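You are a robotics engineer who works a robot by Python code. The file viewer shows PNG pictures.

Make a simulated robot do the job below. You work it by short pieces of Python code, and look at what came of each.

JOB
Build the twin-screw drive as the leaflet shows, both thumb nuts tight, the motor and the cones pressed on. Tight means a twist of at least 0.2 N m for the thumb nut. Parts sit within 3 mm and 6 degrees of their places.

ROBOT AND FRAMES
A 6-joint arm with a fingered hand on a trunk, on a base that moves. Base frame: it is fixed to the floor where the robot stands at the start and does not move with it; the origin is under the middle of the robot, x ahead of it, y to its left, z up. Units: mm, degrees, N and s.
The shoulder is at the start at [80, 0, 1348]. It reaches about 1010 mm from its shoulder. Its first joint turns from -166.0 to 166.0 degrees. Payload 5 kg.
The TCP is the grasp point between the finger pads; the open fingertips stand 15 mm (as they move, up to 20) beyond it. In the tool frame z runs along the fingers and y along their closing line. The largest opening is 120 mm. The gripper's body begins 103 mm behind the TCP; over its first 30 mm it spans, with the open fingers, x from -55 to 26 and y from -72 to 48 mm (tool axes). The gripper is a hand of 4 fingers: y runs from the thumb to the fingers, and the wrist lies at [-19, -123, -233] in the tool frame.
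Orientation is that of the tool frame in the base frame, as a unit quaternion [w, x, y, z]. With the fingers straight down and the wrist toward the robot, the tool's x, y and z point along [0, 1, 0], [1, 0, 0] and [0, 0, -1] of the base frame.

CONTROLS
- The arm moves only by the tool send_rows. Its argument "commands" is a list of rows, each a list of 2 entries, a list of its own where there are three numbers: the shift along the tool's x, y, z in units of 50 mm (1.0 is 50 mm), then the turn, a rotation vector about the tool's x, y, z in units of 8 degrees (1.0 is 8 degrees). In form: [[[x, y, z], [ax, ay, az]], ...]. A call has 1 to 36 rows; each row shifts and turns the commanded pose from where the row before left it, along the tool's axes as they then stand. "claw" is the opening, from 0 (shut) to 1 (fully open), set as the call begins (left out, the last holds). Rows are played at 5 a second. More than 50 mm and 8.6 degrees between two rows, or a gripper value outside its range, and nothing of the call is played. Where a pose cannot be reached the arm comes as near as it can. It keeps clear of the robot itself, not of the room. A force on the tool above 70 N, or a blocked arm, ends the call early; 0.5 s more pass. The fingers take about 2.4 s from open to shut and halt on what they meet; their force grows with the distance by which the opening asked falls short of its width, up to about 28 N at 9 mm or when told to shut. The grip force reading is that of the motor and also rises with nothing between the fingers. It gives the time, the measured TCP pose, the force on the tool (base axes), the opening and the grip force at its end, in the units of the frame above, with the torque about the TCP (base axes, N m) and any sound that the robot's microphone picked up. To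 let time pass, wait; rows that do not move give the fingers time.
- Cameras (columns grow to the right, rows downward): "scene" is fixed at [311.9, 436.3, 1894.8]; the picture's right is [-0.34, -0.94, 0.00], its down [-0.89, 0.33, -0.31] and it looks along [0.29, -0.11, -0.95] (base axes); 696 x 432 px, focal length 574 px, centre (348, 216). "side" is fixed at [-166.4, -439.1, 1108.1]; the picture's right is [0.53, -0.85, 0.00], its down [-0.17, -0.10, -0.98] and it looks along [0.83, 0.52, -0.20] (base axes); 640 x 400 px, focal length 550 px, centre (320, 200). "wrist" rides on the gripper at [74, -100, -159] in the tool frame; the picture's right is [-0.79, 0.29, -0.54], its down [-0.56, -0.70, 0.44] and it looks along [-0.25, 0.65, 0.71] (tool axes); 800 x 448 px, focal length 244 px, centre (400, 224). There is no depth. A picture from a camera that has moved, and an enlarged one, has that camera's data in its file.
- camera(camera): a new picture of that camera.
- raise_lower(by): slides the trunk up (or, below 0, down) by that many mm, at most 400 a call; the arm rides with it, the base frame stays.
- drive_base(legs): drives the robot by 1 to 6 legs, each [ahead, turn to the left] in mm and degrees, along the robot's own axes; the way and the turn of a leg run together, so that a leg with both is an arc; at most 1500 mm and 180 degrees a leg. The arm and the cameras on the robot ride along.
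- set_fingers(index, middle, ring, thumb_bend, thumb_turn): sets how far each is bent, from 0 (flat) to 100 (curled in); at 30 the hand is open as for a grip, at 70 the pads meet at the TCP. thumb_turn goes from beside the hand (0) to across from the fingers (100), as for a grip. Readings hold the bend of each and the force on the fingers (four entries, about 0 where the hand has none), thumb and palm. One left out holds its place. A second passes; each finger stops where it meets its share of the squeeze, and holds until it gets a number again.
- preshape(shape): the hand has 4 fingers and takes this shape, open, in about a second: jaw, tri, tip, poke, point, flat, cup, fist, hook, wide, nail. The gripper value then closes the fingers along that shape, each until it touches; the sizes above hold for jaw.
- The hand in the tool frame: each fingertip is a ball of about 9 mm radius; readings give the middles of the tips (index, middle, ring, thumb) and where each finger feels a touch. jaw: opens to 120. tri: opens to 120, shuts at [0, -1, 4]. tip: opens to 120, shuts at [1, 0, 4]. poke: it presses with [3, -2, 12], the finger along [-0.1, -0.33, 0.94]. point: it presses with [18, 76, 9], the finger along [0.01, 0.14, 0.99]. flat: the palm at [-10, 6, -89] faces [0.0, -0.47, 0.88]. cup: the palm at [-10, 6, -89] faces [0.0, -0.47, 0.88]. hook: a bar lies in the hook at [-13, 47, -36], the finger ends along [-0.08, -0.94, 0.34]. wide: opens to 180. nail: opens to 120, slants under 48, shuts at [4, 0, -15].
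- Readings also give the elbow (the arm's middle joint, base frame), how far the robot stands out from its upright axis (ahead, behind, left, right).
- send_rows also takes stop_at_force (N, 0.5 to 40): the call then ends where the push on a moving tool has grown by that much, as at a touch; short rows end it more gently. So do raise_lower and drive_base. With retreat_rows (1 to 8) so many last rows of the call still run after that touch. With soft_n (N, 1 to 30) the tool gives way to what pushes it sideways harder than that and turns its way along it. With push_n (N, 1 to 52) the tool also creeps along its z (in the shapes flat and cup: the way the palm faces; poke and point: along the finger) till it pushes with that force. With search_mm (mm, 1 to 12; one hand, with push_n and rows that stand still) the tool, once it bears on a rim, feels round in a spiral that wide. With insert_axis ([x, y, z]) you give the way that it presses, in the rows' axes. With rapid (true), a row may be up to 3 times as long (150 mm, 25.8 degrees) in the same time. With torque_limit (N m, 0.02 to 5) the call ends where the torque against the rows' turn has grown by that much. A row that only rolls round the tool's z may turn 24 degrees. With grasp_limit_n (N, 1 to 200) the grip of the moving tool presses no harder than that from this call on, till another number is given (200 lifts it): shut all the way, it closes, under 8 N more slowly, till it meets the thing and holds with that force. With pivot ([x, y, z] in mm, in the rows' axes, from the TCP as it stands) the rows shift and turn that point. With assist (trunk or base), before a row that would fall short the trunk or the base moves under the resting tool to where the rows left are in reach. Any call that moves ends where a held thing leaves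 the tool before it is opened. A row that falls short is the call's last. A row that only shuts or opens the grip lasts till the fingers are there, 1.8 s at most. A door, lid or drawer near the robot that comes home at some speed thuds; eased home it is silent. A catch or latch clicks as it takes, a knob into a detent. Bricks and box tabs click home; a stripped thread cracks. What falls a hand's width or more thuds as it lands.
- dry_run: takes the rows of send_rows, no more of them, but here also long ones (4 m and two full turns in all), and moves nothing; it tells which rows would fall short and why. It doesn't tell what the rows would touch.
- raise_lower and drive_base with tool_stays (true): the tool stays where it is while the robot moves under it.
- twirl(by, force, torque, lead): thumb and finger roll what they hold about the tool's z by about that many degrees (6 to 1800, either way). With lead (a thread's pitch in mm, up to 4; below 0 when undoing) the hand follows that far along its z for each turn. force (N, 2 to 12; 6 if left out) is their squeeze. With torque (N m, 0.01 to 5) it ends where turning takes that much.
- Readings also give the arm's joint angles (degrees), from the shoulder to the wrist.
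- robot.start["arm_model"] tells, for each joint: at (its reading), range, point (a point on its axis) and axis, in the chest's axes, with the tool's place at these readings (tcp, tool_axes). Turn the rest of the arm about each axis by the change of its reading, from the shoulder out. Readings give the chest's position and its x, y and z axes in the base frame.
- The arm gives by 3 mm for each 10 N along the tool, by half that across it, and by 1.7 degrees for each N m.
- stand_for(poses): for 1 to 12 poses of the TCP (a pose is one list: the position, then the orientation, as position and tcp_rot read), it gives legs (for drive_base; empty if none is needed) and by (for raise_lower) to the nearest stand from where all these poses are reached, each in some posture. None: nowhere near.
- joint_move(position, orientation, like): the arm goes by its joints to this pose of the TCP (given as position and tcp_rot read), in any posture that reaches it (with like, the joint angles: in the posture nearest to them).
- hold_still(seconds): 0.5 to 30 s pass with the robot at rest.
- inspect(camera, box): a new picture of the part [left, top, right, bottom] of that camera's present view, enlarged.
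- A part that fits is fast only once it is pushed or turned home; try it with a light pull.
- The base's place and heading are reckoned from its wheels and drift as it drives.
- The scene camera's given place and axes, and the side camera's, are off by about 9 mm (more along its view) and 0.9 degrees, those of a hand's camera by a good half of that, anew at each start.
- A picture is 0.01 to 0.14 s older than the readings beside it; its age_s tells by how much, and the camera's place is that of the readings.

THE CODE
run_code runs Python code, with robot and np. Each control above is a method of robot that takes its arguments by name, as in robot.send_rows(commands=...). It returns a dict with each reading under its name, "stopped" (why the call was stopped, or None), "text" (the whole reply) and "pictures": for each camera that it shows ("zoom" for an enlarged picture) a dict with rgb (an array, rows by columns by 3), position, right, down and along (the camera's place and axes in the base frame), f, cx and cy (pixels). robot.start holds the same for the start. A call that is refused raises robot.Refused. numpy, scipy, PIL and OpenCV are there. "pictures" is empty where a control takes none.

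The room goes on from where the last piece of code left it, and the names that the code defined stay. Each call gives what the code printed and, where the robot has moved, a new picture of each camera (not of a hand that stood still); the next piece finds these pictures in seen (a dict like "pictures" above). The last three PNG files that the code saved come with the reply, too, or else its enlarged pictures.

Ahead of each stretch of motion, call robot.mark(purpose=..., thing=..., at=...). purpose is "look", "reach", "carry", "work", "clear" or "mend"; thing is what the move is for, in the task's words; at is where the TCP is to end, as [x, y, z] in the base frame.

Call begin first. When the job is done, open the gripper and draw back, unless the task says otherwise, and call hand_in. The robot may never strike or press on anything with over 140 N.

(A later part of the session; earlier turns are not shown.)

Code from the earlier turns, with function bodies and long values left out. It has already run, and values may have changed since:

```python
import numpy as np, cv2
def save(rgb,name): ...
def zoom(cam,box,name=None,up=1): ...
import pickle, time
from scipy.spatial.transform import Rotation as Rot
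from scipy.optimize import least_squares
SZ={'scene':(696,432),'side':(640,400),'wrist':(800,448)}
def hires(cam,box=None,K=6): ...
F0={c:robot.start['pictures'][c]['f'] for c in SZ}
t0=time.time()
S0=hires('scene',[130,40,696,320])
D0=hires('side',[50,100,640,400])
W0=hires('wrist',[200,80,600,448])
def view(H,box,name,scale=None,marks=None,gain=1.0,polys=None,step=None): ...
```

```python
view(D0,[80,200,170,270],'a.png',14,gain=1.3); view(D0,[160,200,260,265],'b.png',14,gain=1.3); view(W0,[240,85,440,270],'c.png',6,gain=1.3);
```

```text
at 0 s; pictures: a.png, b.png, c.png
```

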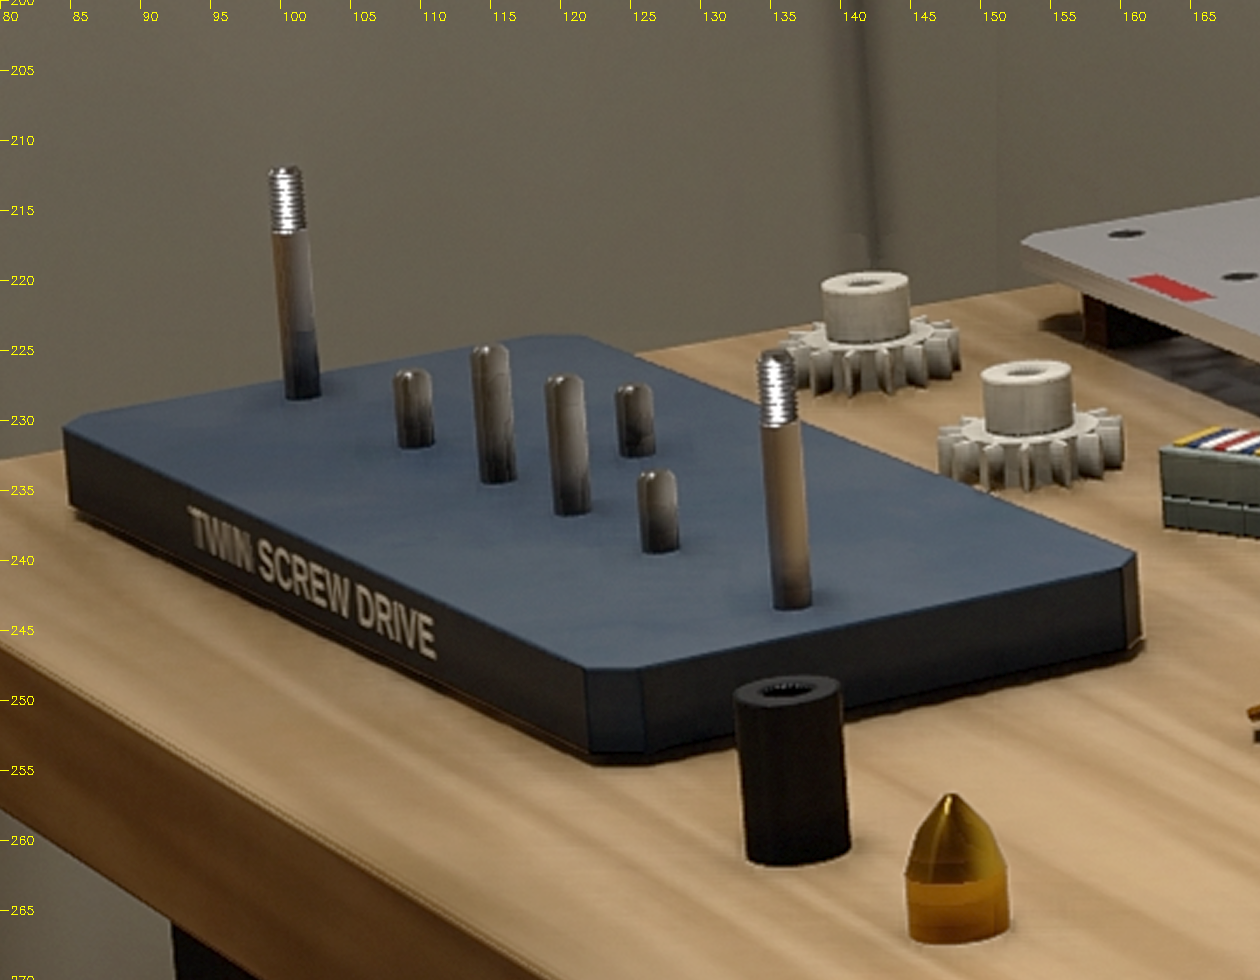

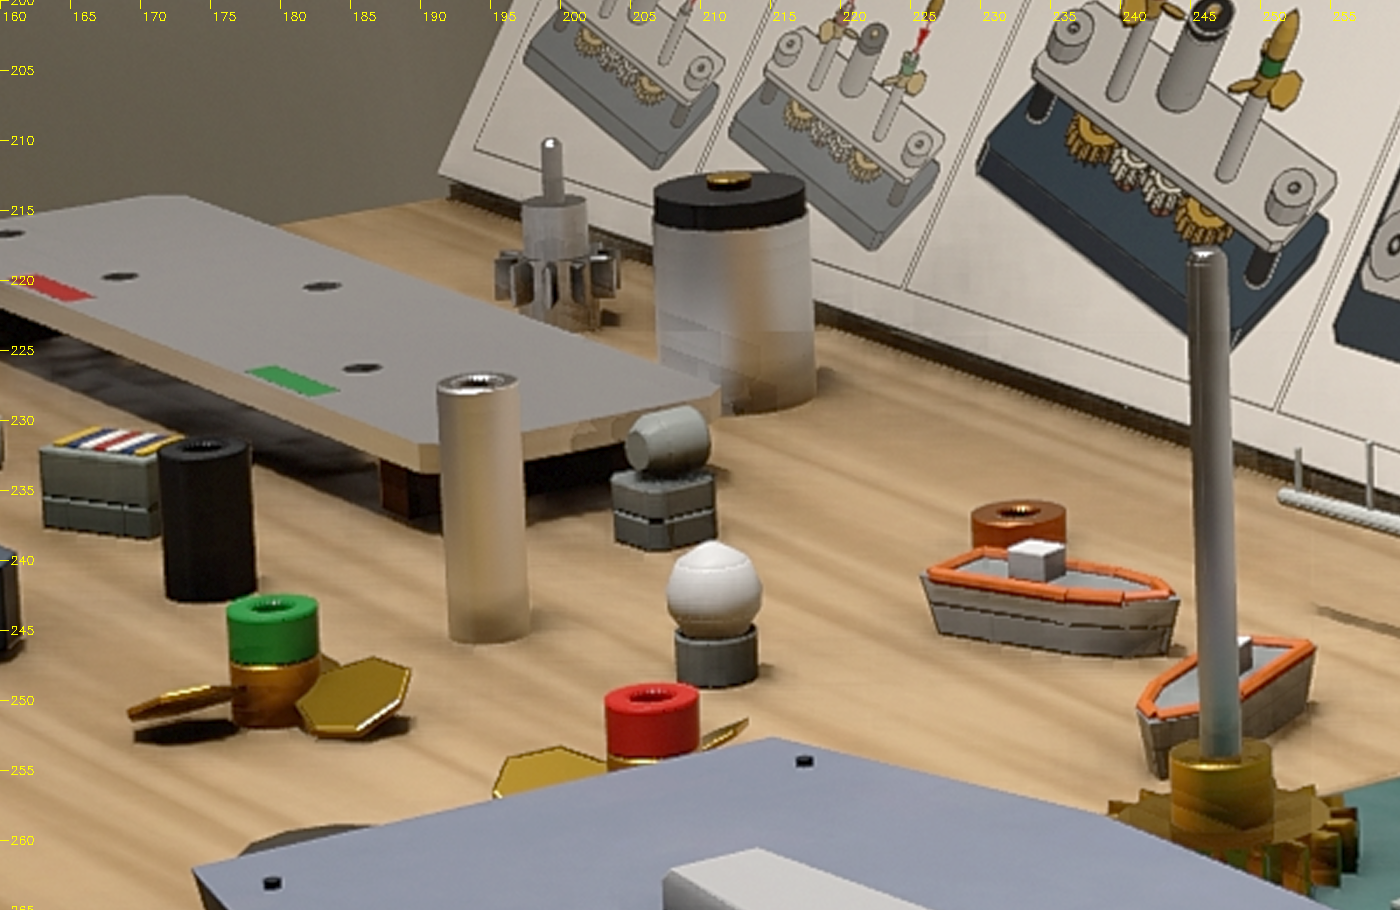

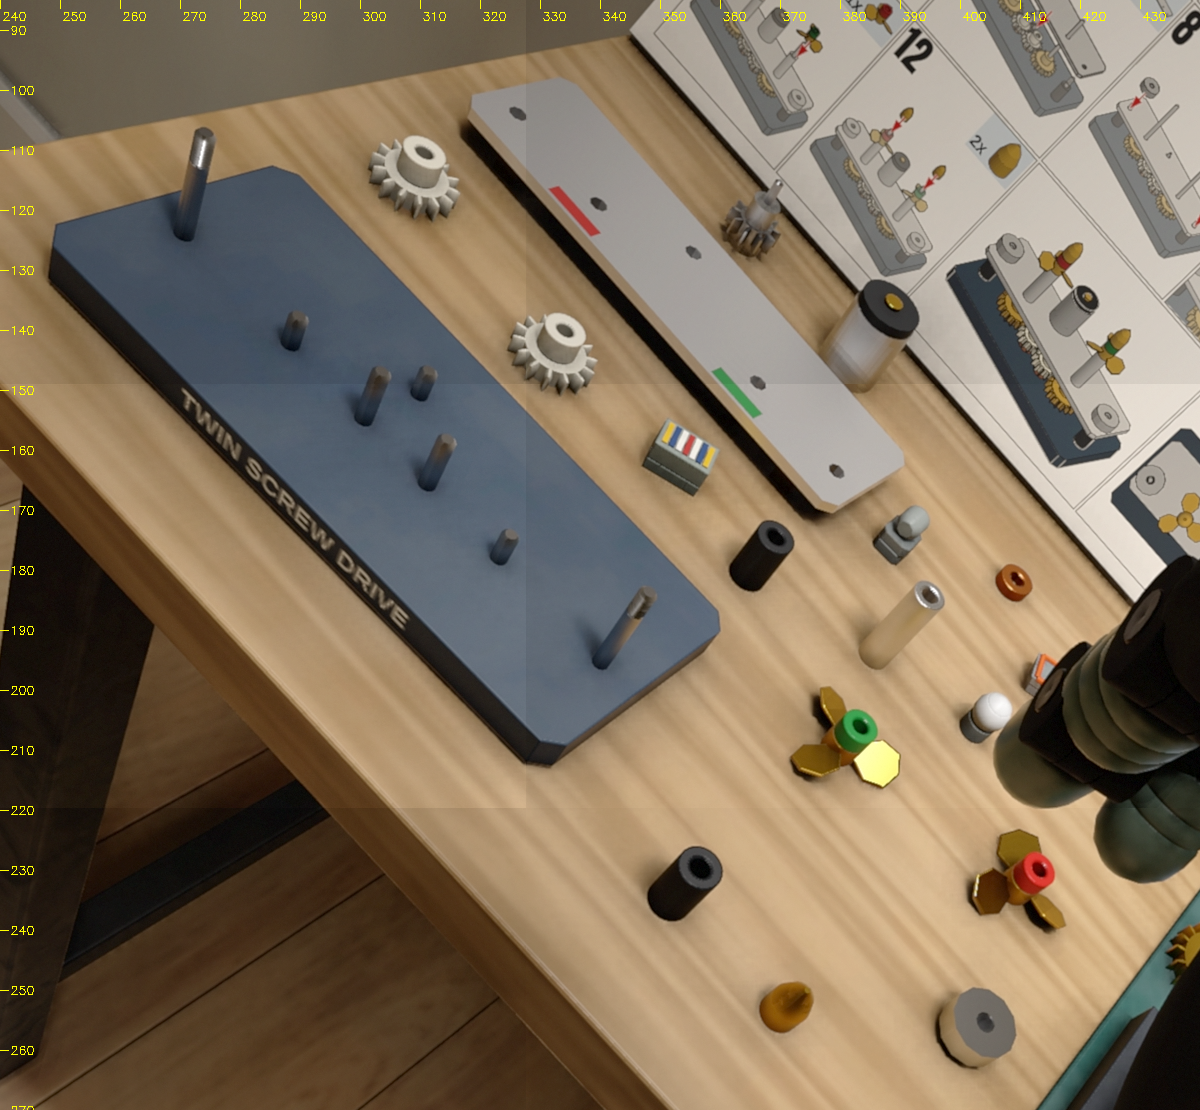

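```python
view(S0,[570,45,680,165],'a.png',8,gain=1.5); view(D0,[490,225,630,345],'b.png',8,gain=1.6); view(S0,[420,135,560,295],'c.png',6,gain=1.2);
```

```text
at 0 s; pictures: a.png, b.png, c.png
```

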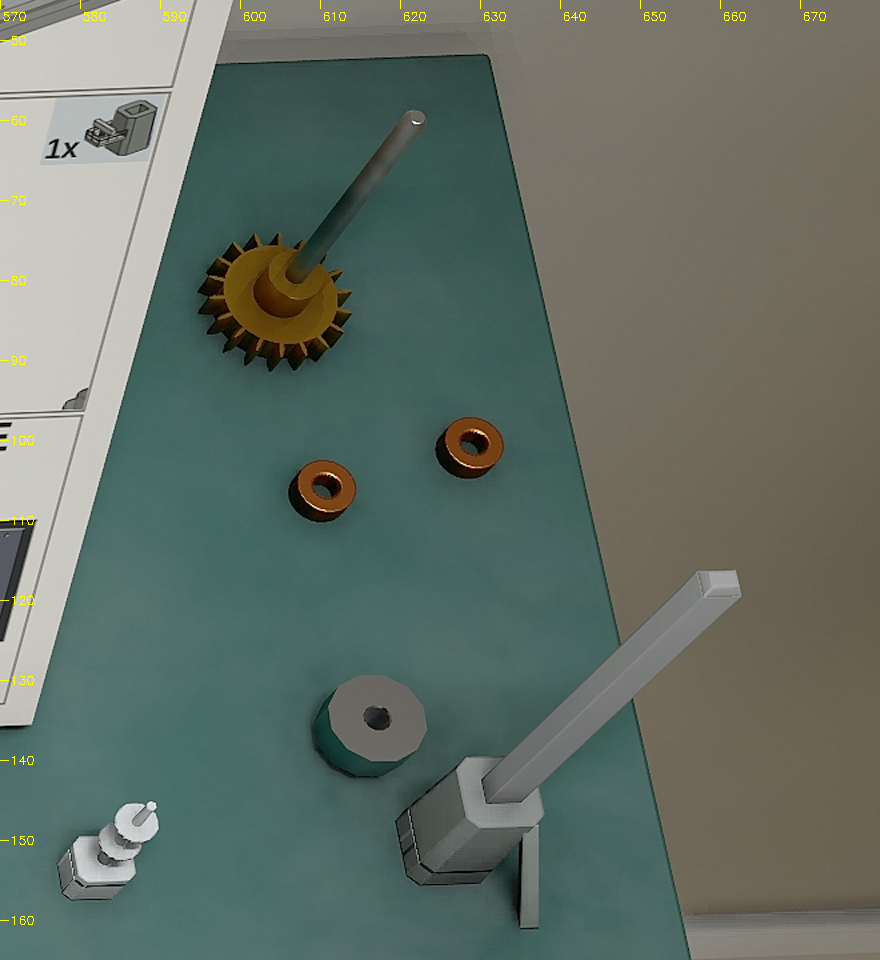

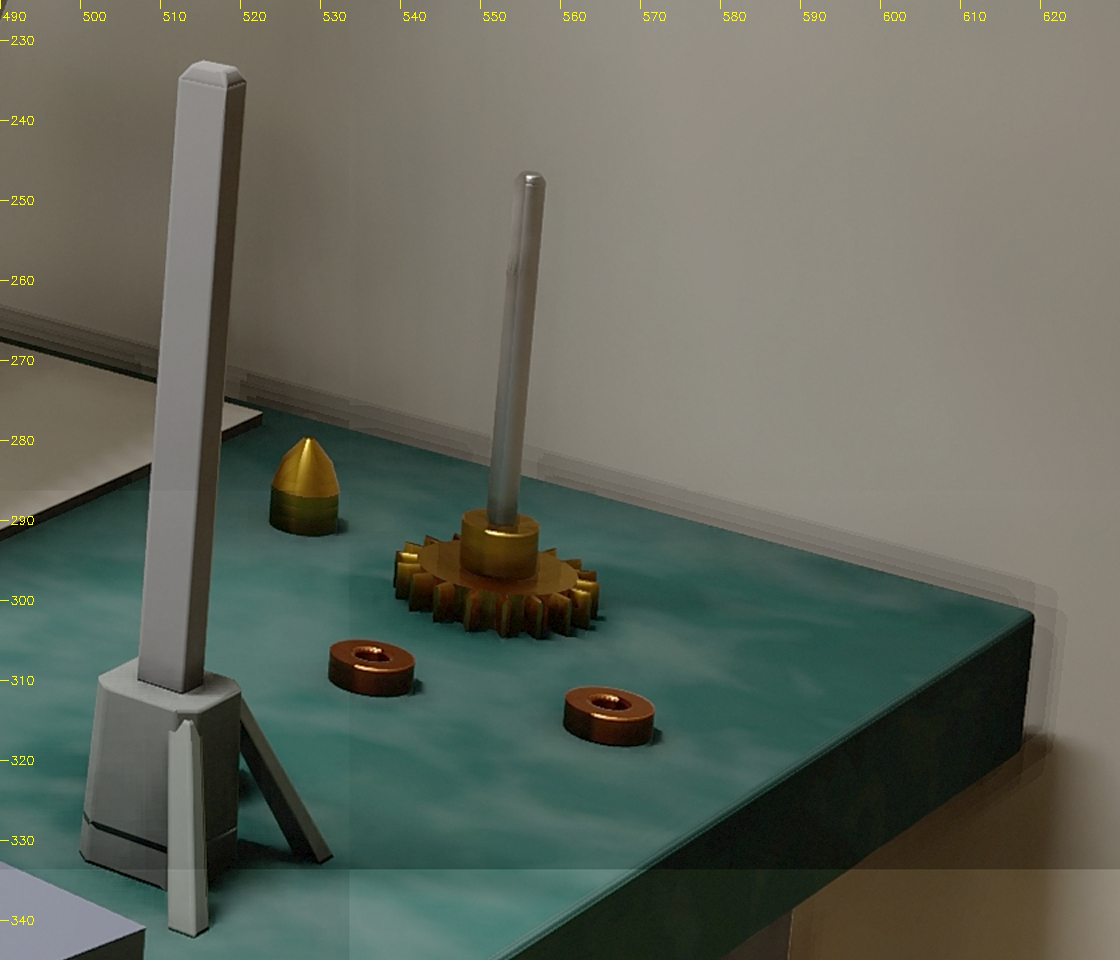

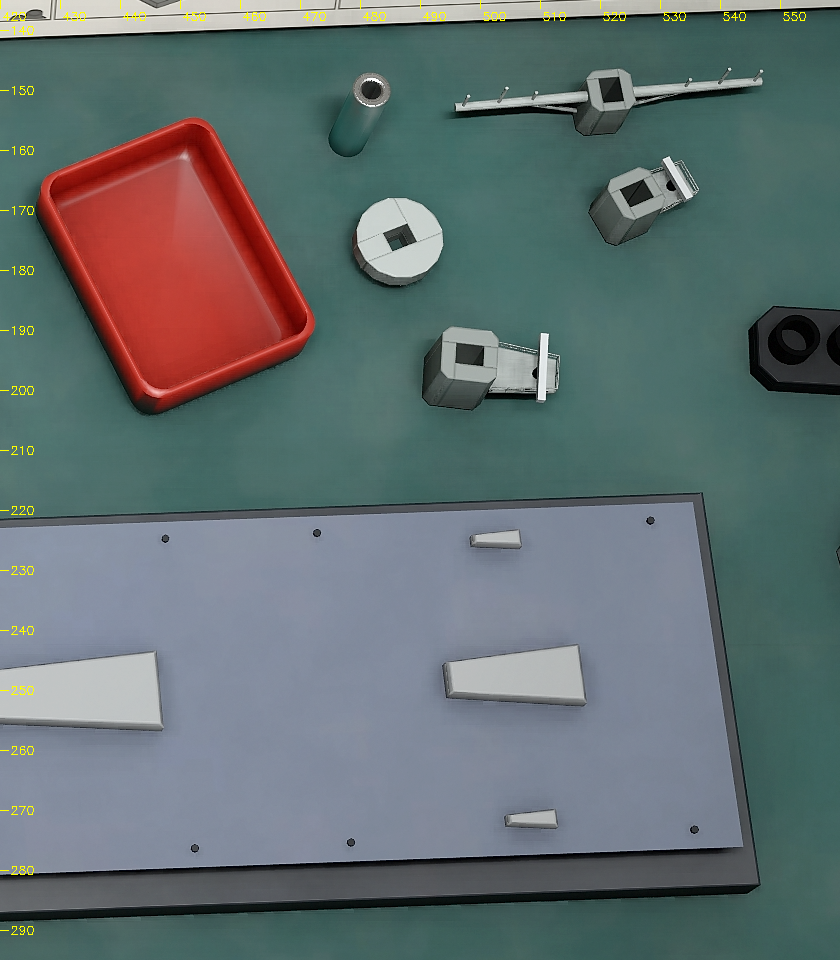

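```python
view(D0,[250,225,410,325],'a.png',8,gain=1.3); view(W0,[430,280,600,448],'b.png',6,gain=1.3); view(D0,[55,105,135,175],'c.png',12,gain=1.6);
```

```text
at 0 s; pictures: a.png, b.png, c.png
```

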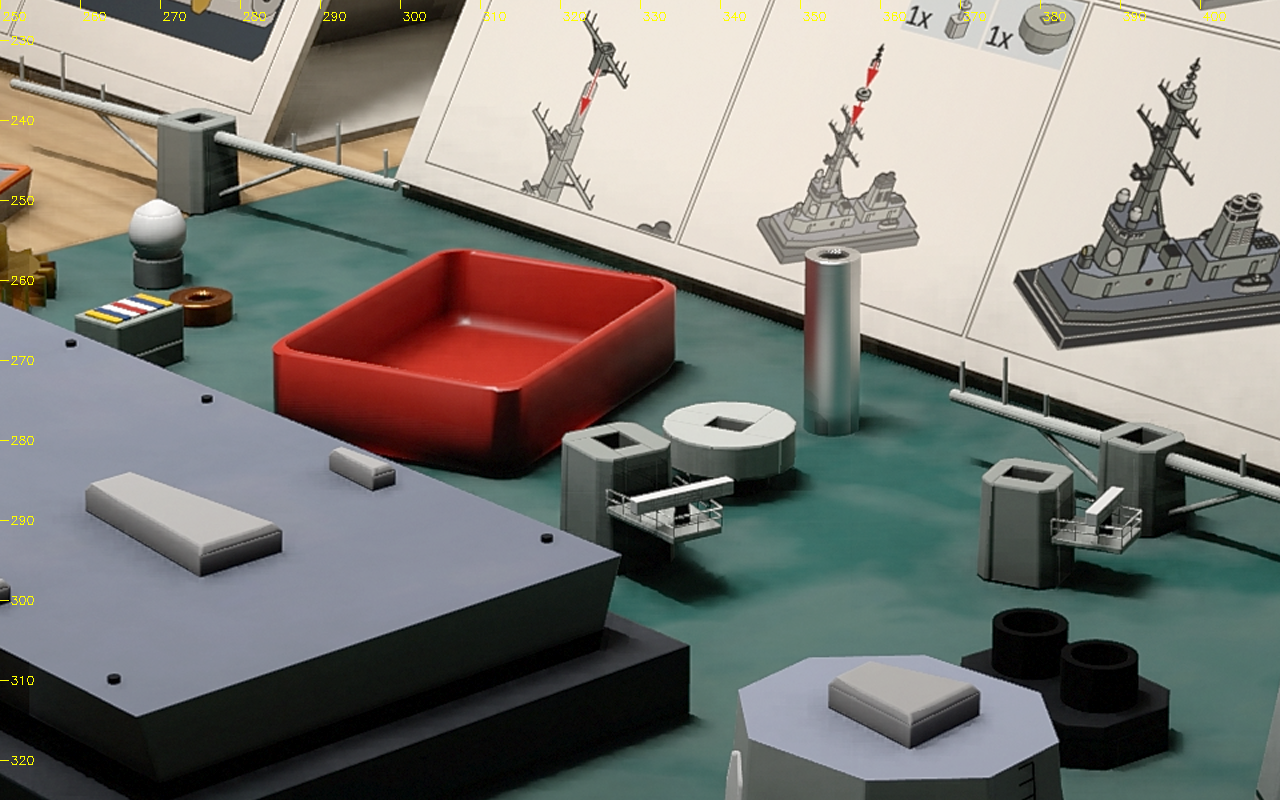

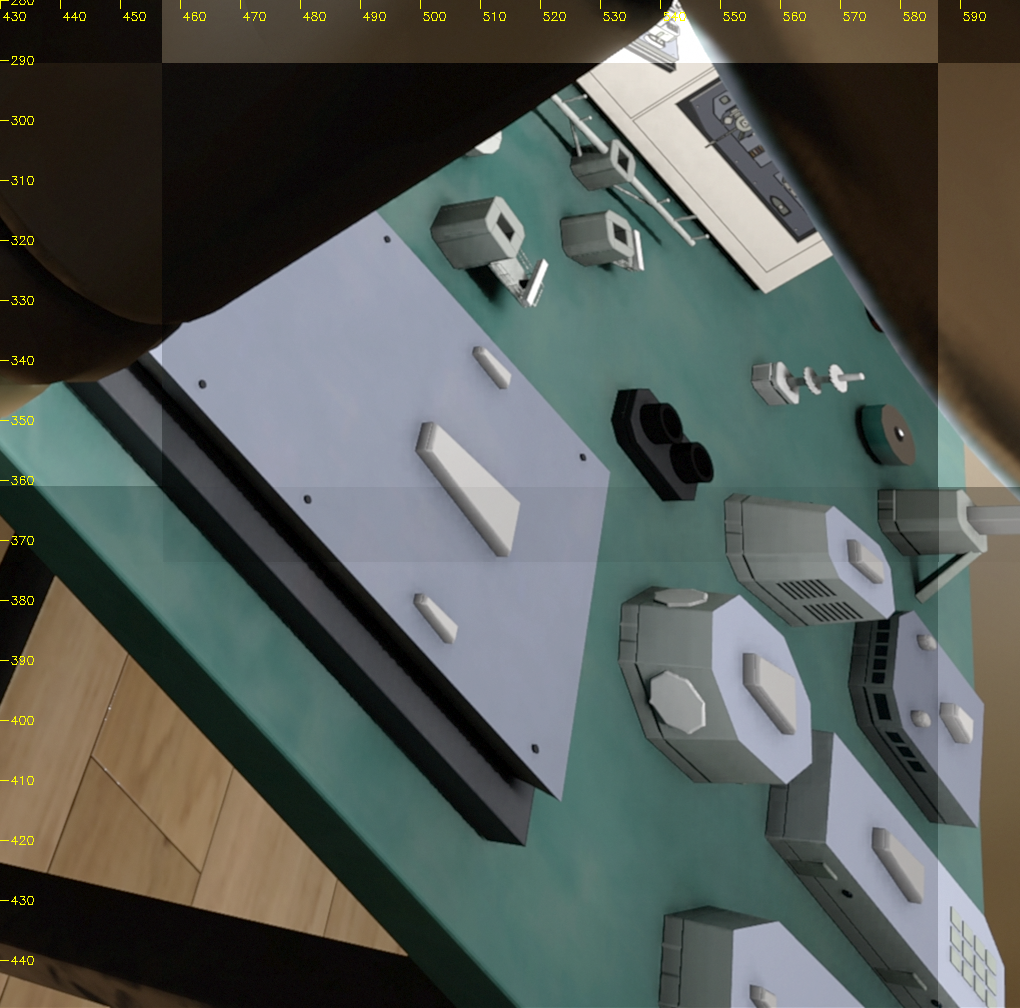

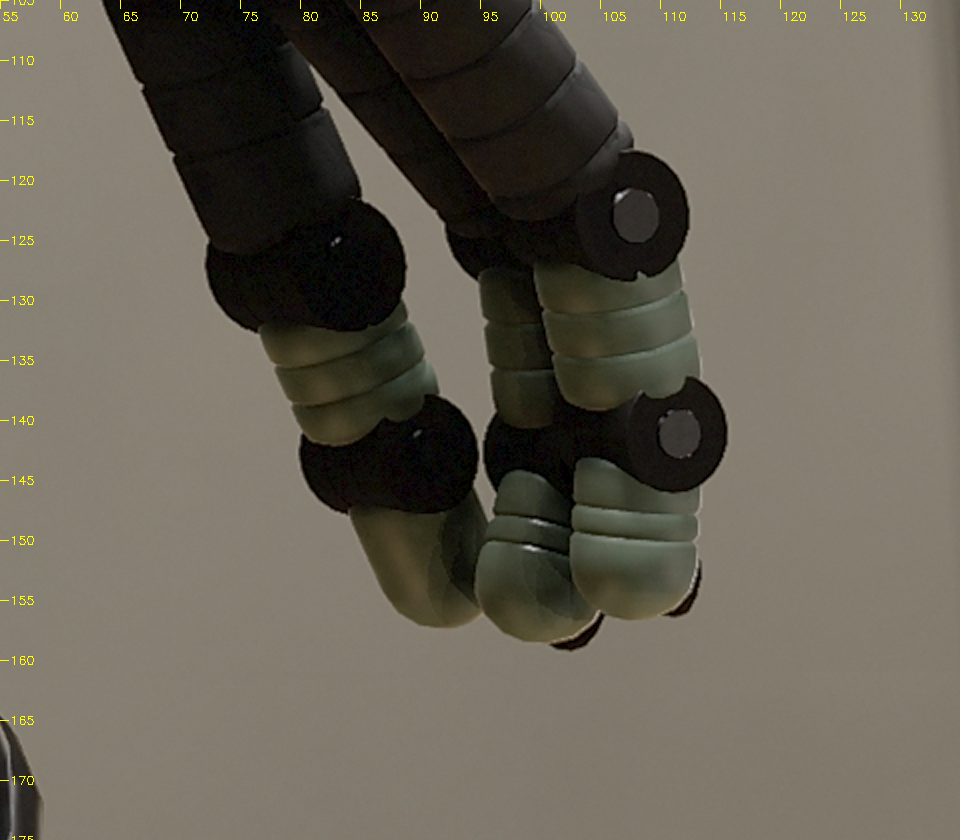

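```python
obsS=dict(H1=(169.0,199.4),H2=(191.4,198.6),HM=(207.5,187.1),H3=(236.3,196.9),H4=(258.65,196.1),motor=(236.8,159.9),pinion=(203.5,160.8),g1=(171.0,224.5),g2=(211.5,226.6),spA=(263.6,222.2),slA=(288.85,208.1),
 postL=(165.1,270.9),P1=(193.3,272.1),P2=(208.5,269.6),PM=(209.8,259.0),P3=(223.05,268.5),P4=(240.6,268.3),postR=(262.05,263.0),
 wA=(296.44,172.0),wB=(403.2,186.8),shA=(380.94,186.56),green=(300.0,234.1),red=(340.7,223.5),nutA=(352.94,254.75),spB=(301.7,281.4),coneA=(327.6,280.06),d1=(387.25,232.9),d2=(389.6,272.6),
 shB=(622.06,59.8),wC=(610.75,105.75),wD=(629.2,100.4),nutB=(617.2,134.7),mast=(660,117.75),tc=(631,51.9),slB=(481.9,150.0),d3=(447.6,224.75),d4=(472.8,223.8),d5=(528.4,221.75),d6=(452.5,276.3),d7=(478.5,275.4),d8=(535.75,273.25))
obsD=dict(postL=(100.3,212.07),P1=(109.4,226.5),P2=(114.96,224.8),P3=(120.3,226.86),PM=(125.2,227.5),P4=(126.9,233.7),postR=(135.36,225.1),g1=(141.8,220.1),g2=(153.3,226.5),spB=(136.25,249.3),coneA=(147.9,256.8),H1=(160.4,216.7),H2=(168.57,219.8),
 HM=(183.0,220.46),H3=(185.86,226.3),pinion=(199.36,209.96),motor=(212.07,212.7),slA=(194.1,227.3),spA=(174.57,232.0),green=(179.46,243.2),red=(206.57,249.7),wA=(232.7,236.57),shA=(246.1,217.9),d1=(217.46,254.25),d2=(179.4,262.9),
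 mast=(516.4,233.25),shB=(556.4,246.75),wC=(536.5,306.75),wD=(566.1,312.75),coneB=(528.5,279.6),tc=(619.1,301.75),wB=(275.1,262.06),slB=(354.0,256.9),d3=(258.8,267.7),d4=(275.9,274.6),d5=(318.3,292.06),d8=(264.2,309.6))
obsW=dict(postL=(274.1,107.2),P1=(289.7,137.7),P2=(303.3,147),PM=(311.3,146.8),P3=(314.5,158.2),P4=(324.8,174.2),postR=(348,184),g1=(310.8,110.5),g2=(334.3,140),H1=(326.25,103.9),H2=(339.75,119.0),HM=(355.6,127.1),H3=(366.3,148.75),H4=(379.4,163.5),motor=(389.2,135.2),pinion=(369.8,115.5),spA=(369.25,174.4),slA=(394.8,184.3),wA=(409.5,181.5),green=(383.2,206.2),red=(412.9,230),spB=(356.9,229.4),nutA=(404.2,255.3),coneA=(374.5,250.2),
 d4=(494.6,319.8),d5=(527.2,356.2),d6=(463.7,344),d7=(481.2,363.2),d8=(519.2,404.7),nutB=(580.2,352.2))
def q2R(q): return Rot.from_quat([q[1],q[2],q[3],q[0]]).as_matrix()
def R2q(R):
    q=Rot.from_matrix(R).as_quat(); return [float(q[3]),float(q[0]),float(q[1]),float(q[2])]
def orth(R):
    U,_,V=np.linalg.svd(R); return U@V
def camRP(H): return orth(np.array([H['right'],H['down'],H['along']]).T),np.array(H['position'],float)
def adj(RP,d):
    R,p=RP; return R@Rot.from_rotvec(np.radians(d[3:6])).as_matrix(), p+R@d[:3]
def proj(RP,cam,X):
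    R,p=RP; c=(np.asarray(X,float)-p)@R; W,H=SZ[cam]
    return c[...,:2]/c[...,2:3]*F0[cam]+[W/2,H/2]
def ray(RP,cam,uv):
    W,H=SZ[cam]; d=RP[0]@np.array([(uv[0]-W/2)/F0[cam],(uv[1]-H/2)/F0[cam],1]); return RP[1],d/np.linalg.norm(d)
def onz(RP,cam,uv,z):
    p,d=ray(RP,cam,uv); return p+d*(z-p[2])/d[2]
def tri(rays):
    A=sum(np.eye(3)-np.outer(d,d) for p,d in rays); b=sum((np.eye(3)-np.outer(d,d))@p for p,d in rays); return np.linalg.solve(A,b)
CS0,CD0,CW0=camRP(S0),camRP(D0),camRP(W0)
names=sorted(set(obsS)|set(obsD)|set(obsW))
groups=[['H1','H2','HM','H3','H4'],['P1','P4'],['P2','P3'],['postL','postR'],['d%d'%i for i in range(1,9)],['wA','wB','wC','wD'],['shA','shB'],['spA','spB'],['slA','slB'],['nutA','nutB'],['g1','g2'],['red','green'],['coneA','coneB']]
X0={}
for n in names:
    rs=[ray(C,c,o[n]) for C,c,o in ((CS0,'scene',obsS),(CD0,'side',obsD),(CW0,'wrist',obsW)) if n in o]
    X0[n]=tri(rs) if len(rs)>1 else onz(CD0,'side',obsD[n],810)
st=robot.start; Rt0=q2R(st['tcp_rot']); pt0=np.array(st['position'])
tipobs=[('side',pt0+Rt0@np.array(st['fingertips'][i]),uv,0.7) for i,uv in ((0,(92.3,152.3)),(1,(99.9,153.5)),(2,(107.9,151.6)))]
def res(x):
    CS,CD,CW=adj(CS0,x[:6]),adj(CD0,x[6:12]),adj(CW0,x[12:18]); X=dict(zip(names,x[18:].reshape(-1,3)))
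    r=[x[:6]/[5,5,10,.5,.5,.5],x[6:12]/[5,5,10,.5,.5,.5],x[12:18]/[3,3,5,.3,.3,.3]]
    for C,c,o,s in ((CS,'scene',obsS,.1),(CD,'side',obsD,.12),(CW,'wrist',obsW,.15)):
        r.append(((proj(C,c,np.array([X[n] for n in o]))-np.array(list(o.values())))/s).ravel())
    for g in groups:
        z=np.array([X[n][2] for n in g]); r.append((z-z.mean())/0.15)
    for c,P,uv,s in tipobs: r.append((proj(CD,c,P)-uv)/s)
    return np.concatenate(r)
sol=least_squares(res,np.r_[np.zeros(18),np.array([X0[n] for n in names]).ravel()],loss='soft_l1',f_scale=2.)
x=sol.x; print(x[:18].reshape(3,6),np.sqrt(np.mean(sol.fun**2)))
CS,CD,CW=adj(CS0,x[:6]),adj(CD0,x[6:12]),adj(CW0,x[12:18]); X=dict(zip(names,x[18:].reshape(-1,3)))
for n in names: print(n,X[n],[ (proj(C,c,X[n])-o[n]).round(2).tolist() for C,c,o in ((CS,'scene',obsS),(CD,'side',obsD),(CW,'wrist',obsW)) if n in o])
print([proj(CD,c,P)-uv for c,P,uv,s in tipobs])
cov=np.linalg.inv(sol.jac.T@sol.jac); sd=np.sqrt(np.diag(cov)); print(sd[:18].reshape(3,6), sd[18:].reshape(-1,3)[[names.index(n) for n in ('P1','wA','wC')]])
```

```text
[[ 2.58 -7.05 10.43  0.28 -0.79 -0.63]
 [ 1.82  0.56  0.06  0.02  0.5   0.26]
 [-1.19  0.   -2.3  -0.41 -0.09  0.07]] 0.4416583795388396
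H1 [826.71 655.56 776.48] [[-0.04, 0.04], [0.09, -0.0], [-0.0, 0.06]]
H2 [813.03 611.35 776.44] [[0.01, -0.02], [-0.01, -0.06], [-0.05, 0.03]]
H3 [785.57 522.92 776.45] [[-0.01, 0.01], [0.02, -0.04], [-0.01, 0.05]]
H4 [771.82 478.83 776.46] [[0.01, -0.0], [-0.02, -0.02]]
HM [826.48 573.4  776.46] [[0.01, -0.0], [0.03, -0.03], [-0.08, 0.01]]
P1 [657.89 644.29 787.95] [[-0.01, -0.01], [0.02, 0.02], [-0.03, 0.05]]
P2 [649.71 613.23 797.91] [[-0.02, 0.03], [-0.03, -0.01], [0.12, -0.03]]
P3 [642.52 585.84 797.98] [[0.01, -0.06], [-0.03, 0.03], [-0.08, 0.05]]
P4 [634.27 554.76 787.9 ] [[-0.02, 0.03], [-0.07, 0.03], [0.22, -0.06]]
PM [672.89 607.03 787.08] [[0.0, -0.01], [-0.02, 0.01], [0.01, -0.01]]
coneA [557.26 400.95 778.92] [[0.07, -0.02], [-0.03, -0.0], [-0.09, -0.09]]
coneB [ 805.94 -277.66  778.92] [[-0.0, 0.0]]
d1 [604.71 259.37 793.95] [[0.02, -0.03], [-0.04, -0.01]]
d2 [527.94 283.3  793.94] [[0.01, -0.01], [-0.01, -0.03]]
d3 [580.41 140.36 793.99] [[-0.02, 0.02], [0.04, 0.01]]
d4 [565.6   92.28 794.  ] [[0.02, -0.02], [-0.02, 0.03], [-0.05, -0.01]]
d5 [532.57 -13.47 793.97] [[-0.0, 0.03], [0.03, -0.01], [-0.01, -0.03]]
d6 [480.6  171.27 793.96] [[0.01, 0.01], [0.01, -0.04]]
d7 [465.55 123.27 793.96] [[-0.0, 0.0], [0.01, -0.01]]
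d8 [432.66  17.41 793.95] [[-0.01, 0.01], [0.02, -0.03], [-0.02, 0.03]]
g1 [772.01 664.35 777.45] [[0.02, 0.01], [0.04, 0.02], [-0.04, -0.05]]
g2 [740.35 587.67 777.43] [[0.05, -0.08], [-0.07, -0.04], [-0.15, 0.03]]
green [665.37 423.41 776.94] [[-0.02, 0.01], [-0.06, 0.14], [0.18, -0.09]]
mast [ 615.86 -288.79  907.76] [[0.04, -0.05], [-0.06, 0.05]]
motor [853.55 497.67 800.46] [[0.01, -0.02], [0.02, -0.06], [-0.13, 0.07]]
nutA [590.38 336.76 772.79] [[-0.03, 0.01], [0.08, 0.02]]
nutB [ 651.27 -282.51  772.82] [[-0.02, -0.03], [-0.05, 0.11]]
pinion [877.26 563.78 795.12] [[0.01, 0.04], [-0.0, 0.11], [0.16, -0.21]]
postL [669.54 689.15 815.98] [[-0.0, -0.02], [0.02, -0.11], [-0.07, 0.08]]
postR [622.43 509.83 816.03] [[0.04, 0.06], [0.04, 0.1], [0.03, -0.23]]
red [659.16 338.71 776.88] [[-0.01, 0.01], [-0.07, 0.06], [0.27, -0.09]]
shA [680.76 247.38 852.23] [[-0.03, 0.06], [0.1, -0.04]]
shB [ 777.75 -321.58  852.24] [[0.03, -0.03], [-0.04, 0.03]]
slA [717.   427.99 801.07] [[-0.0, 0.01], [-0.0, 0.04], [0.03, -0.03]]
slB [704.77  13.83 801.03] [[-0.02, 0.04], [0.05, -0.05]]
spA [711.66 485.11 783.82] [[-0.02, -0.02], [-0.01, -0.04], [-0.01, 0.09]]
spB [570.6  449.75 783.84] [[-0.01, -0.04], [0.06, -0.08], [-0.18, 0.19]]
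tc [ 830.89 -418.41  758.33] [[-0.04, 0.04], [0.05, -0.04]]
wA [801.96 388.55 764.92] [[-0.02, -0.04], [-0.05, 0.05], [0.03, 0.09]]
wB [695.24 188.14 764.86] [[0.01, -0.0], [-0.01, -0.04]]
wC [ 720.78 -307.12  764.89] [[0.0, -0.0], [-0.0, -0.0]]
wD [ 719.05 -351.09  764.91] [[-0.02, 0.02], [0.02, -0.0]]
[array([-0.33, -0.16]), array([0.38, 0.28]), array([ 0.09, -0.09])]
[[2.68 2.36 5.97 0.11 0.1  0.19]
 [3.78 1.31 7.1  0.06 0.2  0.06]
 [1.66 2.25 1.79 0.13 0.11 0.14]] [[2.51 3.2  1.73]
 [3.22 2.79 1.89]
 [3.85 5.19 1.89]]
at 0 s; pictures: none, as the robot has not moved
```

```python
S1=hires('scene',[280,270,660,432],K=3); D1=hires('side',[0,0,140,260],K=3)
view(S1,[285,270,520,432],'a.png',5,gain=1.8); view(D1,[0,0,140,260],'b.png',4,gain=1.8)
def uv(P): P=np.asarray(P,float); return np.stack([P[...,0]*UX[0]+P[...,1]*UX[1],P[...,0]*VX[0]+P[...,1]*VX[1],P[...,2]],-1)
ZT=758.9
a=onz(CS,'scene',(145,315),ZT); b=onz(CS,'scene',(683,296),ZT); UX=(a-b)/np.linalg.norm(a-b); VX=np.array([UX[1],-UX[0],0]); print(UX,VX,uv(a),uv(b))
for n in names: print(n,uv(X[n]))
for nm,ps,pd in (('R bottom right',(574,135.5),(462,298)),('R bottom left',(377,143),(299.5,247)),('R top left',(378.5,1.5),(349,125)),('L top right',(350.5,7),(331.5,123.5)),('L top left',(114.5,15.5),(233,117)),('L bot right',(352,147),(283,242)),('L bot left',(156,153.5),(191.3,212.4))):
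    print(nm,uv(tri([ray(CS,'scene',ps),ray(CD,'side',pd)])))
view(D0,[420,110,560,320],'c.png',4,gain=1.3);
```

```text
[0.3  0.95 0.  ] [ 0.95 -0.3   0.  ] [910.19 359.32 758.9 ] [-147.95  359.32  758.9 ]
H1 [872.68 593.   776.48]
H2 [826.39 593.16 776.44]
H3 [733.8  593.38 776.45]
H4 [687.62 593.44 776.46]
HM [794.2  617.33 776.46]
P1 [811.46 435.26 787.95]
P2 [779.38 436.74 797.91]
P3 [751.1  438.07 797.98]
P4 [718.97 439.48 787.9 ]
PM [780.39 460.72 787.08]
coneA [549.17 411.95 778.92]
coneB [-24.1  852.09 778.92]
d1 [428.24 499.55 793.95]
d2 [428.13 419.14 793.94]
d3 [307.41 511.93 793.99]
d4 [257.1  512.17 794.  ]
d5 [146.31 512.26 793.97]
d6 [307.08 407.44 793.96]
d7 [256.78 407.43 793.96]
d8 [145.93 407.68 793.95]
g1 [864.71 538.17 777.45]
g2 [782.08 530.88 777.43]
green [602.92 508.42 776.94]
mast [-91.53 674.02 907.76]
motor [730.02 665.8  800.46]
nutA [497.81 462.75 772.79]
nutB [-74.96 705.94 772.82]
pinion [800.19 668.67 795.12]
postL [857.75 432.97 815.98]
postR [672.55 441.61 816.03]
red [520.23 527.8  776.88]
shA [439.53 575.71 852.23]
shB [-74.44 838.32 852.24]
slA [622.72 556.31 801.07]
slB [223.83 668.42 801.03]
spA [675.63 534.15 783.82]
spB [599.72 410.11 783.84]
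tc [-150.96  917.96  758.33]
wA [610.47 649.18 764.92]
wB [387.33 607.23 764.86]
wC [-77.67 779.63 764.89]
wD [-120.14  791.11  764.91]
R bottom right [ 15.27 709.39 770.36]
R bottom left [436.73 710.45 765.03]
R top left [ 437.56  863.43 1026.44]
L top right [ 487.71  853.9  1027.48]
L top left [ 910.24  852.82 1027.55]
L bot right [490.05 704.08 765.83]
L bot left [910.99 703.41 764.92]
at 0 s; pictures: a.png, b.png, c.png
```

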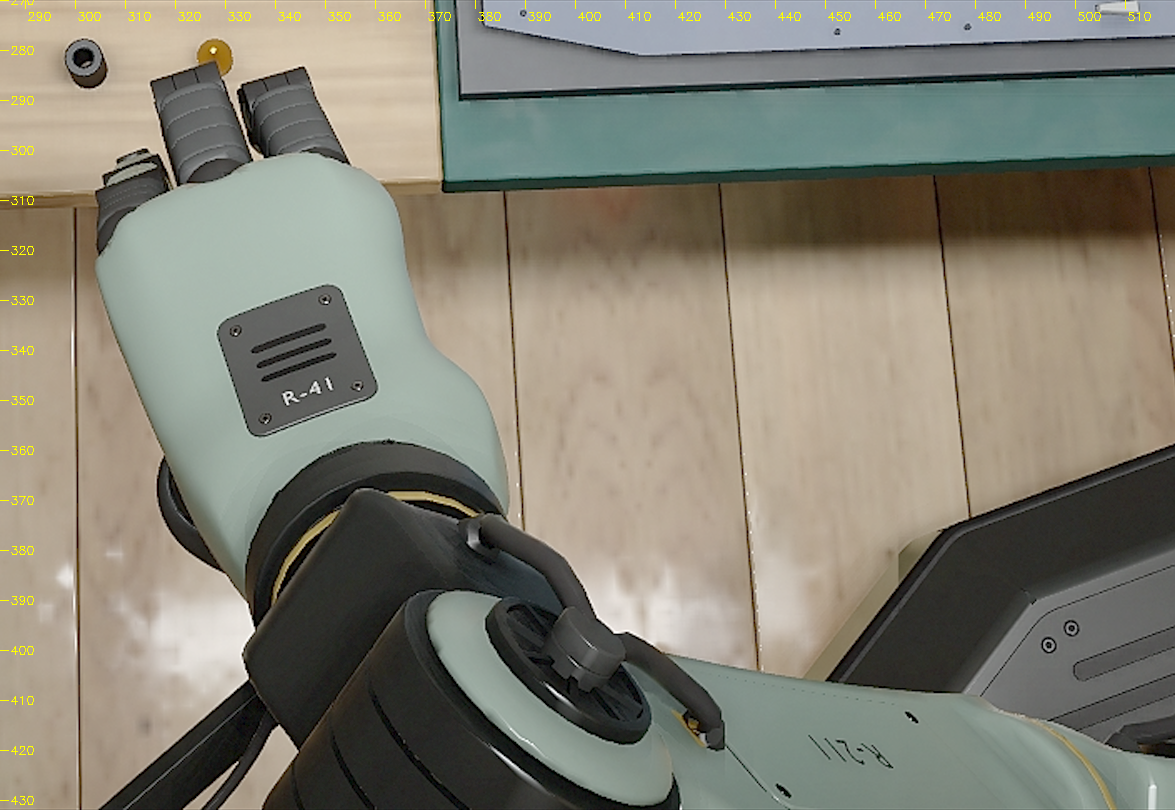

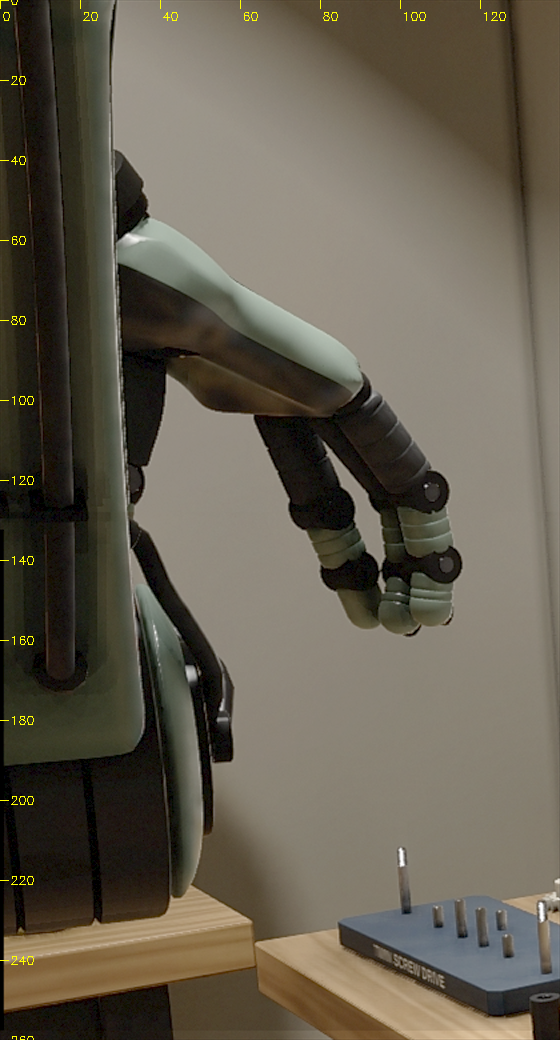

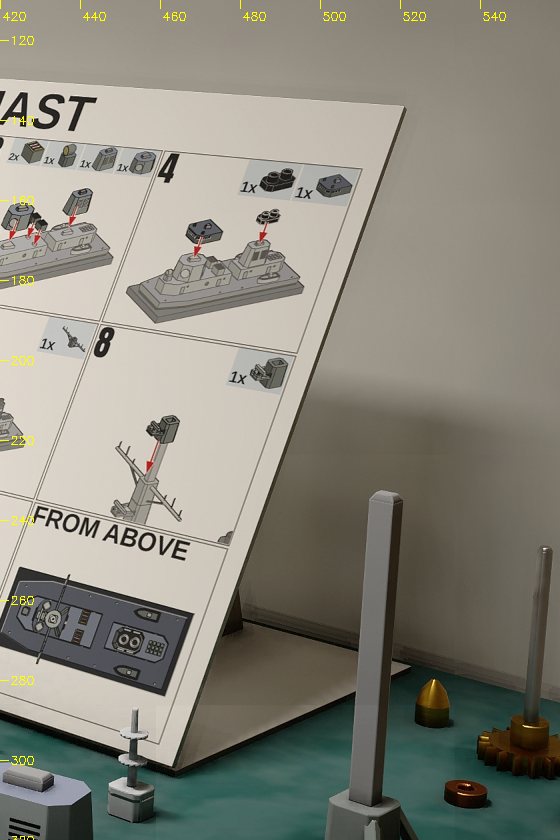

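```python
AM=robot.start['arm_model']; JI=[0,1,3,4,5,6]
AX=[np.array(AM['axis'][i])/np.linalg.norm(AM['axis'][i]) for i in JI]; PT=[np.array(AM['point'][i]) for i in JI]; Q0=np.array([AM['at'][i] for i in JI]); RNG=np.array([AM['range'][i] for i in JI])
T0R=orth(np.array(AM['tool_axes']).T); T0p=np.array(AM['tcp'])
def rv(a,t):
    K=np.array([[0,-a[2],a[1]],[a[2],0,-a[0]],[-a[1],a[0],0]]); return np.eye(3)+np.sin(t)*K+(1-np.cos(t))*K@K
def fk(q):
    R=np.eye(3); p=np.zeros(3); pts=[]; axs=[]
    for a,c,t in zip(AX,PT,np.radians(q-Q0)):
        pts.append(R@c+p); axs.append(R@a); Ri=rv(a,t); p=p+R@(c-Ri@c); R=R@Ri
    return R@T0R,R@T0p+p,pts,axs
def ik(R,p,q=None,n=60):
    q=np.array([0,40,80,0,-80,0.]) if q is None else np.array(q,float)
    for it in range(n):
        Rc,pc,pts,axs=fk(q); e=np.r_[p-pc,200*Rot.from_matrix(R@Rc.T).as_rotvec()]
        if np.abs(e).max()<0.05: break
        J=np.array([np.r_[np.cross(a,pc-c),200*a] for a,c in zip(axs,pts)]).T
        dq=np.degrees(np.linalg.solve(J.T@J+25*np.eye(6),J.T@e)); dq*=min(1,20/np.abs(dq).max()); q=q+dq; q[2]=max(q[2],-25)
    return q,np.abs(e).max(),pts
def W(u,v,z): return UX*u+VX*v+np.array([0,0,z])
TH=np.degrees(np.arctan2(VX[1],VX[0])); print('table normal',TH)
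RD=np.array([[0,1,0],[1,0,0],[0,0,-1.]]).T
def Rz(d): return Rot.from_euler('z',d,degrees=True).as_matrix()
def Rtool(psi,ty=0,tx=0): return Rz(psi+TH)@RD@Rot.from_euler('yx',[ty,tx],degrees=True).as_matrix()
def chk(stand,P,R):
    u,v,h,zc=stand; c=W(u,v,zc); Rc=Rz(h+TH); pl=Rc.T@(P-c)
    a=-np.degrees(np.arctan2(pl[1],pl[0]-80))
    q,e,pts=ik(Rc.T@R,pl,[a,40,70,0,-80,0]); m=np.minimum(q-RNG[:,0],RNG[:,1]-q)
    return q,e,m.min(),uv(Rc@pts[2]+c)
U={n:uv(X[n]) for n in names}
tasks=[('wA',20,755),('wB',0,755),('wC',-40,755),('wD',-15,755),('shB',-10,830),('coneB',-30,770),('nutB',-35,770),('pinion',20,780),('motor',20,790),('g1',20,770),('P1',0,775),('P4',0,775),('P1',0,900),('postL',0,810),('postR',0,810),('spB',45,775),('coneA',45,775),('nutA',30,770),('slB',0,790),('HM',0,770)]
for stand in [(260,110,40,1348),(260,110,40,1300),(220,110,40,1300),(200,140,40,1348)]:
    print(stand)
    for n,psi,z in tasks:
        q,e,m,el=chk(stand,W(U[n][0],U[n][1],z),Rtool(psi)); print('  ',n,psi,q.round(0),round(e,1),round(m),el.round(0))
for nm,ps,pw in (('lt corner',(119,308),(196,92)),):
    print(nm,uv(tri([ray(CS,'scene',ps),ray(CD,'side',(63,230)),ray(CW,'wrist',pw)])))
print('legs',uv(onz(CS,'scene',(243,333),0)),uv(onz(CS,'scene',(535,322),0)),uv(onz(CW,'wrist',(238,264),0)),uv(onz(CW,'wrist',(393,422),0)))
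```

```text
table normal -17.389638868342047
(260, 110, 40, 1348)
   wA 20 [  7.   9.  94.  -8. -67.  14.] 0.0 48 [365. 255. 951.]
   wB 0 [ 30.  -8. 113.  -7. -68.  11.] 0.0 34 [308. 151. 940.]
   wC -40 [ 73.  34.  56.  -5. -53.   9.] 0.0 54 [ 171.  388. 1031.]
   wD -15 [ 80.  47.  30.  21. -45. -36.] 0.0 28 [ 101.  421. 1101.]
   shB -10 [ 75.  47.  43.  18. -58. -30.] 0.0 41 [ 124.  436. 1099.]
   coneB -30 [ 67.  42.  44.  -2. -48.   4.] 0.0 42 [ 174.  438. 1070.]
   nutB -35 [ 78.  23.  76.   2. -62.  -3.] 0.0 53 [191. 325. 989.]
   pinion 20 [ -8.  30.  66. -18. -64.  31.] 0.0 51 [ 486.  330. 1014.]
   motor 20 [ -3.  22.  81. -15. -69.  24.] 0.0 46 [438. 308. 984.]
   g1 20 [-22.  26.  71. -26. -70.  45.] 0.0 45 [ 501.  271. 1000.]
   P1 0 [-34.  18.  85. -35. -90.  70.] 0.0 25 [466. 217. 972.]
   P4 0 [-29.   6. 101. -34. -92.  64.] 0.0 23 [384. 199. 947.]
   P1 0 [ -34.   23.   99.  -37. -106.   58.] 0.0 9 [495. 225. 987.]
   postL 0 [-35.  25.  80. -36. -93.  70.] 0.0 22 [511. 224. 995.]
   postR 0 [-27.   1. 113. -34. -96.  58.] 0.0 19 [353. 189. 942.]
   spB 45 [ -9. -18. 124.  -2. -70.   4.] 0.0 23 [246. 114. 948.]
   coneA 45 [  1. -23. 128.   4. -68.  -6.] 0.0 19 [234.  77. 958.]
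   nutA 30 [ 11. -22. 126.   1. -67.  -1.] 0.0 21 [255.  70. 956.]
   slB 0 [ 56.   3. 108.  10. -74. -16.] 0.0 39 [296. 226. 943.]
   HM 0 [-15.  28.  69. -31. -75.  58.] 0.0 40 [ 494.  299. 1005.]
(260, 110, 40, 1300)
   wA 20 [  7.  10. 101.  -8. -74.  13.] 0.0 41 [370. 262. 906.]
   wB 0 [ 30.  -7. 120.  -6. -76.  10.] 0.0 27 [310. 161. 891.]
   wC -40 [ 73.  33.  64.  -5. -61.   8.] 0.0 54 [172. 386. 981.]
   wD -15 [ 80.  44.  45.  18. -56. -31.] 0.0 43 [ 112.  408. 1033.]
   shB -10 [ 75.  47.  52.  16. -66. -28.] 0.0 49 [ 125.  435. 1049.]
   coneB -30 [ 67.  40.  54.  -2. -58.   3.] 0.0 52 [ 177.  432. 1015.]
   nutB -35 [ 78.  24.  83.   2. -70.  -3.] 0.0 45 [188. 329. 944.]
   pinion 20 [ -8.  30.  74. -17. -71.  29.] 0.0 44 [489. 332. 968.]
   motor 20 [ -3.  23.  88. -14. -76.  22.] 0.0 39 [444. 314. 940.]
   g1 20 [-22.  27.  78. -25. -77.  42.] 0.0 38 [504. 272. 954.]
   P1 0 [-34.  19.  91. -36. -97.  65.] 0.0 18 [473. 219. 928.]
   P4 0 [-29.   7. 107. -35. -98.  59.] 0.0 17 [395. 203. 901.]
   P1 0 [ -34.   26.  103.  -38. -112.   54.] 0.0 3 [515. 231. 950.]
   postL 0 [-35.  26.  86. -36. -99.  65.] 0.0 16 [519. 226. 952.]
   postR 0 [ -27.    3.  118.  -35. -103.   53.] 0.0 12 [369. 196. 896.]
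   spB 45 [ -9. -16. 131.  -2. -78.   3.] 0.0 16 [256. 123. 898.]
   coneA 45 [  1. -21. 135.   3. -77.  -5.] 0.0 12 [241.  86. 906.]
   nutA 30 [ 11. -20. 133.   1. -76.  -1.] 0.0 14 [260.  80. 905.]
   slB 0 [ 56.   5. 114.  10. -82. -14.] 0.0 33 [292. 240. 897.]
   HM 0 [-15.  28.  76. -30. -82.  54.] 0.0 33 [496. 300. 959.]
(220, 110, 40, 1300)
   wA 20 [  3.  13.  96. -11. -74.  17.] 0.0 41 [349. 274. 912.]
   wB 0 [ 23.  -6. 118. -10. -77.  16.] 0.0 29 [271. 171. 891.]
   wC -40 [ 70.  30.  71.  -7. -64.  11.] 0.0 51 [155. 376. 966.]
   wD -15 [ 77.  38.  56.  15. -60. -26.] 0.0 54 [ 100.  396. 1004.]
   shB -10 [ 72.  42.  61.  14. -69. -23.] 0.0 46 [ 110.  427. 1025.]
   coneB -30 [ 64.  37.  60.  -4. -61.   7.] 0.0 54 [159. 423. 998.]
   nutB -35 [ 75.  21.  88.  -0. -71.   0.] 0.0 44 [170. 319. 932.]
   pinion 20 [-10.  35.  65. -19. -68.  32.] 0.0 47 [477. 342. 991.]
   motor 20 [ -6.  27.  81. -16. -74.  26.] 0.0 41 [429. 324. 955.]
   g1 20 [-24.  32.  68. -26. -74.  45.] 0.0 41 [497. 281. 977.]
   P1 0 [-35.  24.  83. -36. -95.  68.] 0.0 20 [467. 224. 945.]
   P4 0 [-31.  12. 101. -35. -98.  62.] 0.0 17 [389. 211. 911.]
   P1 0 [ -35.   30.   95.  -38. -109.   57.] 0.0 6 [502. 234. 969.]
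   postL 0 [-36.  32.  76. -36. -96.  68.] 0.0 19 [513. 230. 975.]
   postR 0 [ -29.    8.  112.  -35. -103.   55.] 0.0 12 [362. 206. 903.]
   spB 45 [-14. -11. 127.  -5. -80.   8.] 0.0 20 [238. 147. 893.]
   coneA 45 [ -7. -17. 132.  -1. -78.   2.] 0.0 15 [213. 116. 899.]
   nutA 30 [  3. -17. 131.  -4. -77.   7.] 0.0 16 [222. 107. 899.]
   slB 0 [ 50.   3. 115.   6. -82.  -9.] 0.0 32 [260. 233. 896.]
   HM 0 [-17.  33.  67. -31. -80.  57.] 0.0 35 [487. 310. 982.]
(200, 140, 40, 1348)
   wA 20 [ -1.  10.  92. -14. -68.  23.] 0.0 47 [325. 285. 955.]
   wB 0 [ 18. -10. 115. -14. -70.  23.] 0.0 32 [239. 171. 940.]
   wC -40 [ 69.  24.  72.  -7. -60.  12.] 0.0 55 [154. 375. 991.]
   wD -15 [ 78.  32.  59.  16. -57. -27.] 0.0 57 [ 100.  398. 1023.]
   shB -10 [ 72.  35.  66.  14. -67. -24.] 0.0 48 [ 110.  425. 1037.]
   coneB -30 [ 63.  31.  64.  -5. -57.   8.] 0.0 58 [ 156.  422. 1017.]
   nutB -35 [ 75.  14.  89.  -0. -66.   0.] 0.0 49 [173. 315. 963.]
   pinion 20 [-14.  35.  58. -22. -62.  39.] 0.0 53 [ 465.  358. 1036.]
   motor 20 [-10.  25.  76. -19. -69.  31.] 0.0 46 [410. 336. 996.]
   g1 20 [-28.  34.  58. -29. -68.  53.] 0.0 47 [ 489.  299. 1030.]
   P1 0 [-38.  25.  73. -36. -90.  76.] 0.0 25 [457. 244. 997.]
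   P4 0 [-36.  12.  93. -36. -93.  70.] 0.0 22 [372. 232. 959.]
   P1 0 [ -38.   29.   88.  -38. -105.   64.] 0.0 10 [ 479.  248. 1012.]
   postL 0 [-40.  33.  66. -36. -91.  76.] 0.0 24 [ 502.  248. 1029.]
   postR 0 [-34.   7. 105. -36. -99.  64.] 0.0 16 [337. 226. 949.]
   spB 45 [-21. -13. 120. -10. -72.  16.] 0.0 27 [205. 176. 943.]
   coneA 45 [-15. -19. 125.  -6. -70.  10.] 0.0 22 [172. 146. 951.]
   nutA 30 [ -6. -20. 125. -10. -69.  16.] 0.0 22 [178. 129. 952.]
   slB 0 [ 48.  -3. 114.   5. -74.  -8.] 0.0 33 [249. 217. 939.]
   HM 0 [-21.  34.  58. -33. -74.  65.] 0.0 41 [ 477.  328. 1032.]
lt corner [962.64 373.33 760.55]
legs [858.03 412.26   0.  ] [-91.66 414.42   0.  ] [851.54 416.5    0.  ] [-94.71 429.59   0.  ]
at 0 s; pictures: none, as the robot has not moved
```

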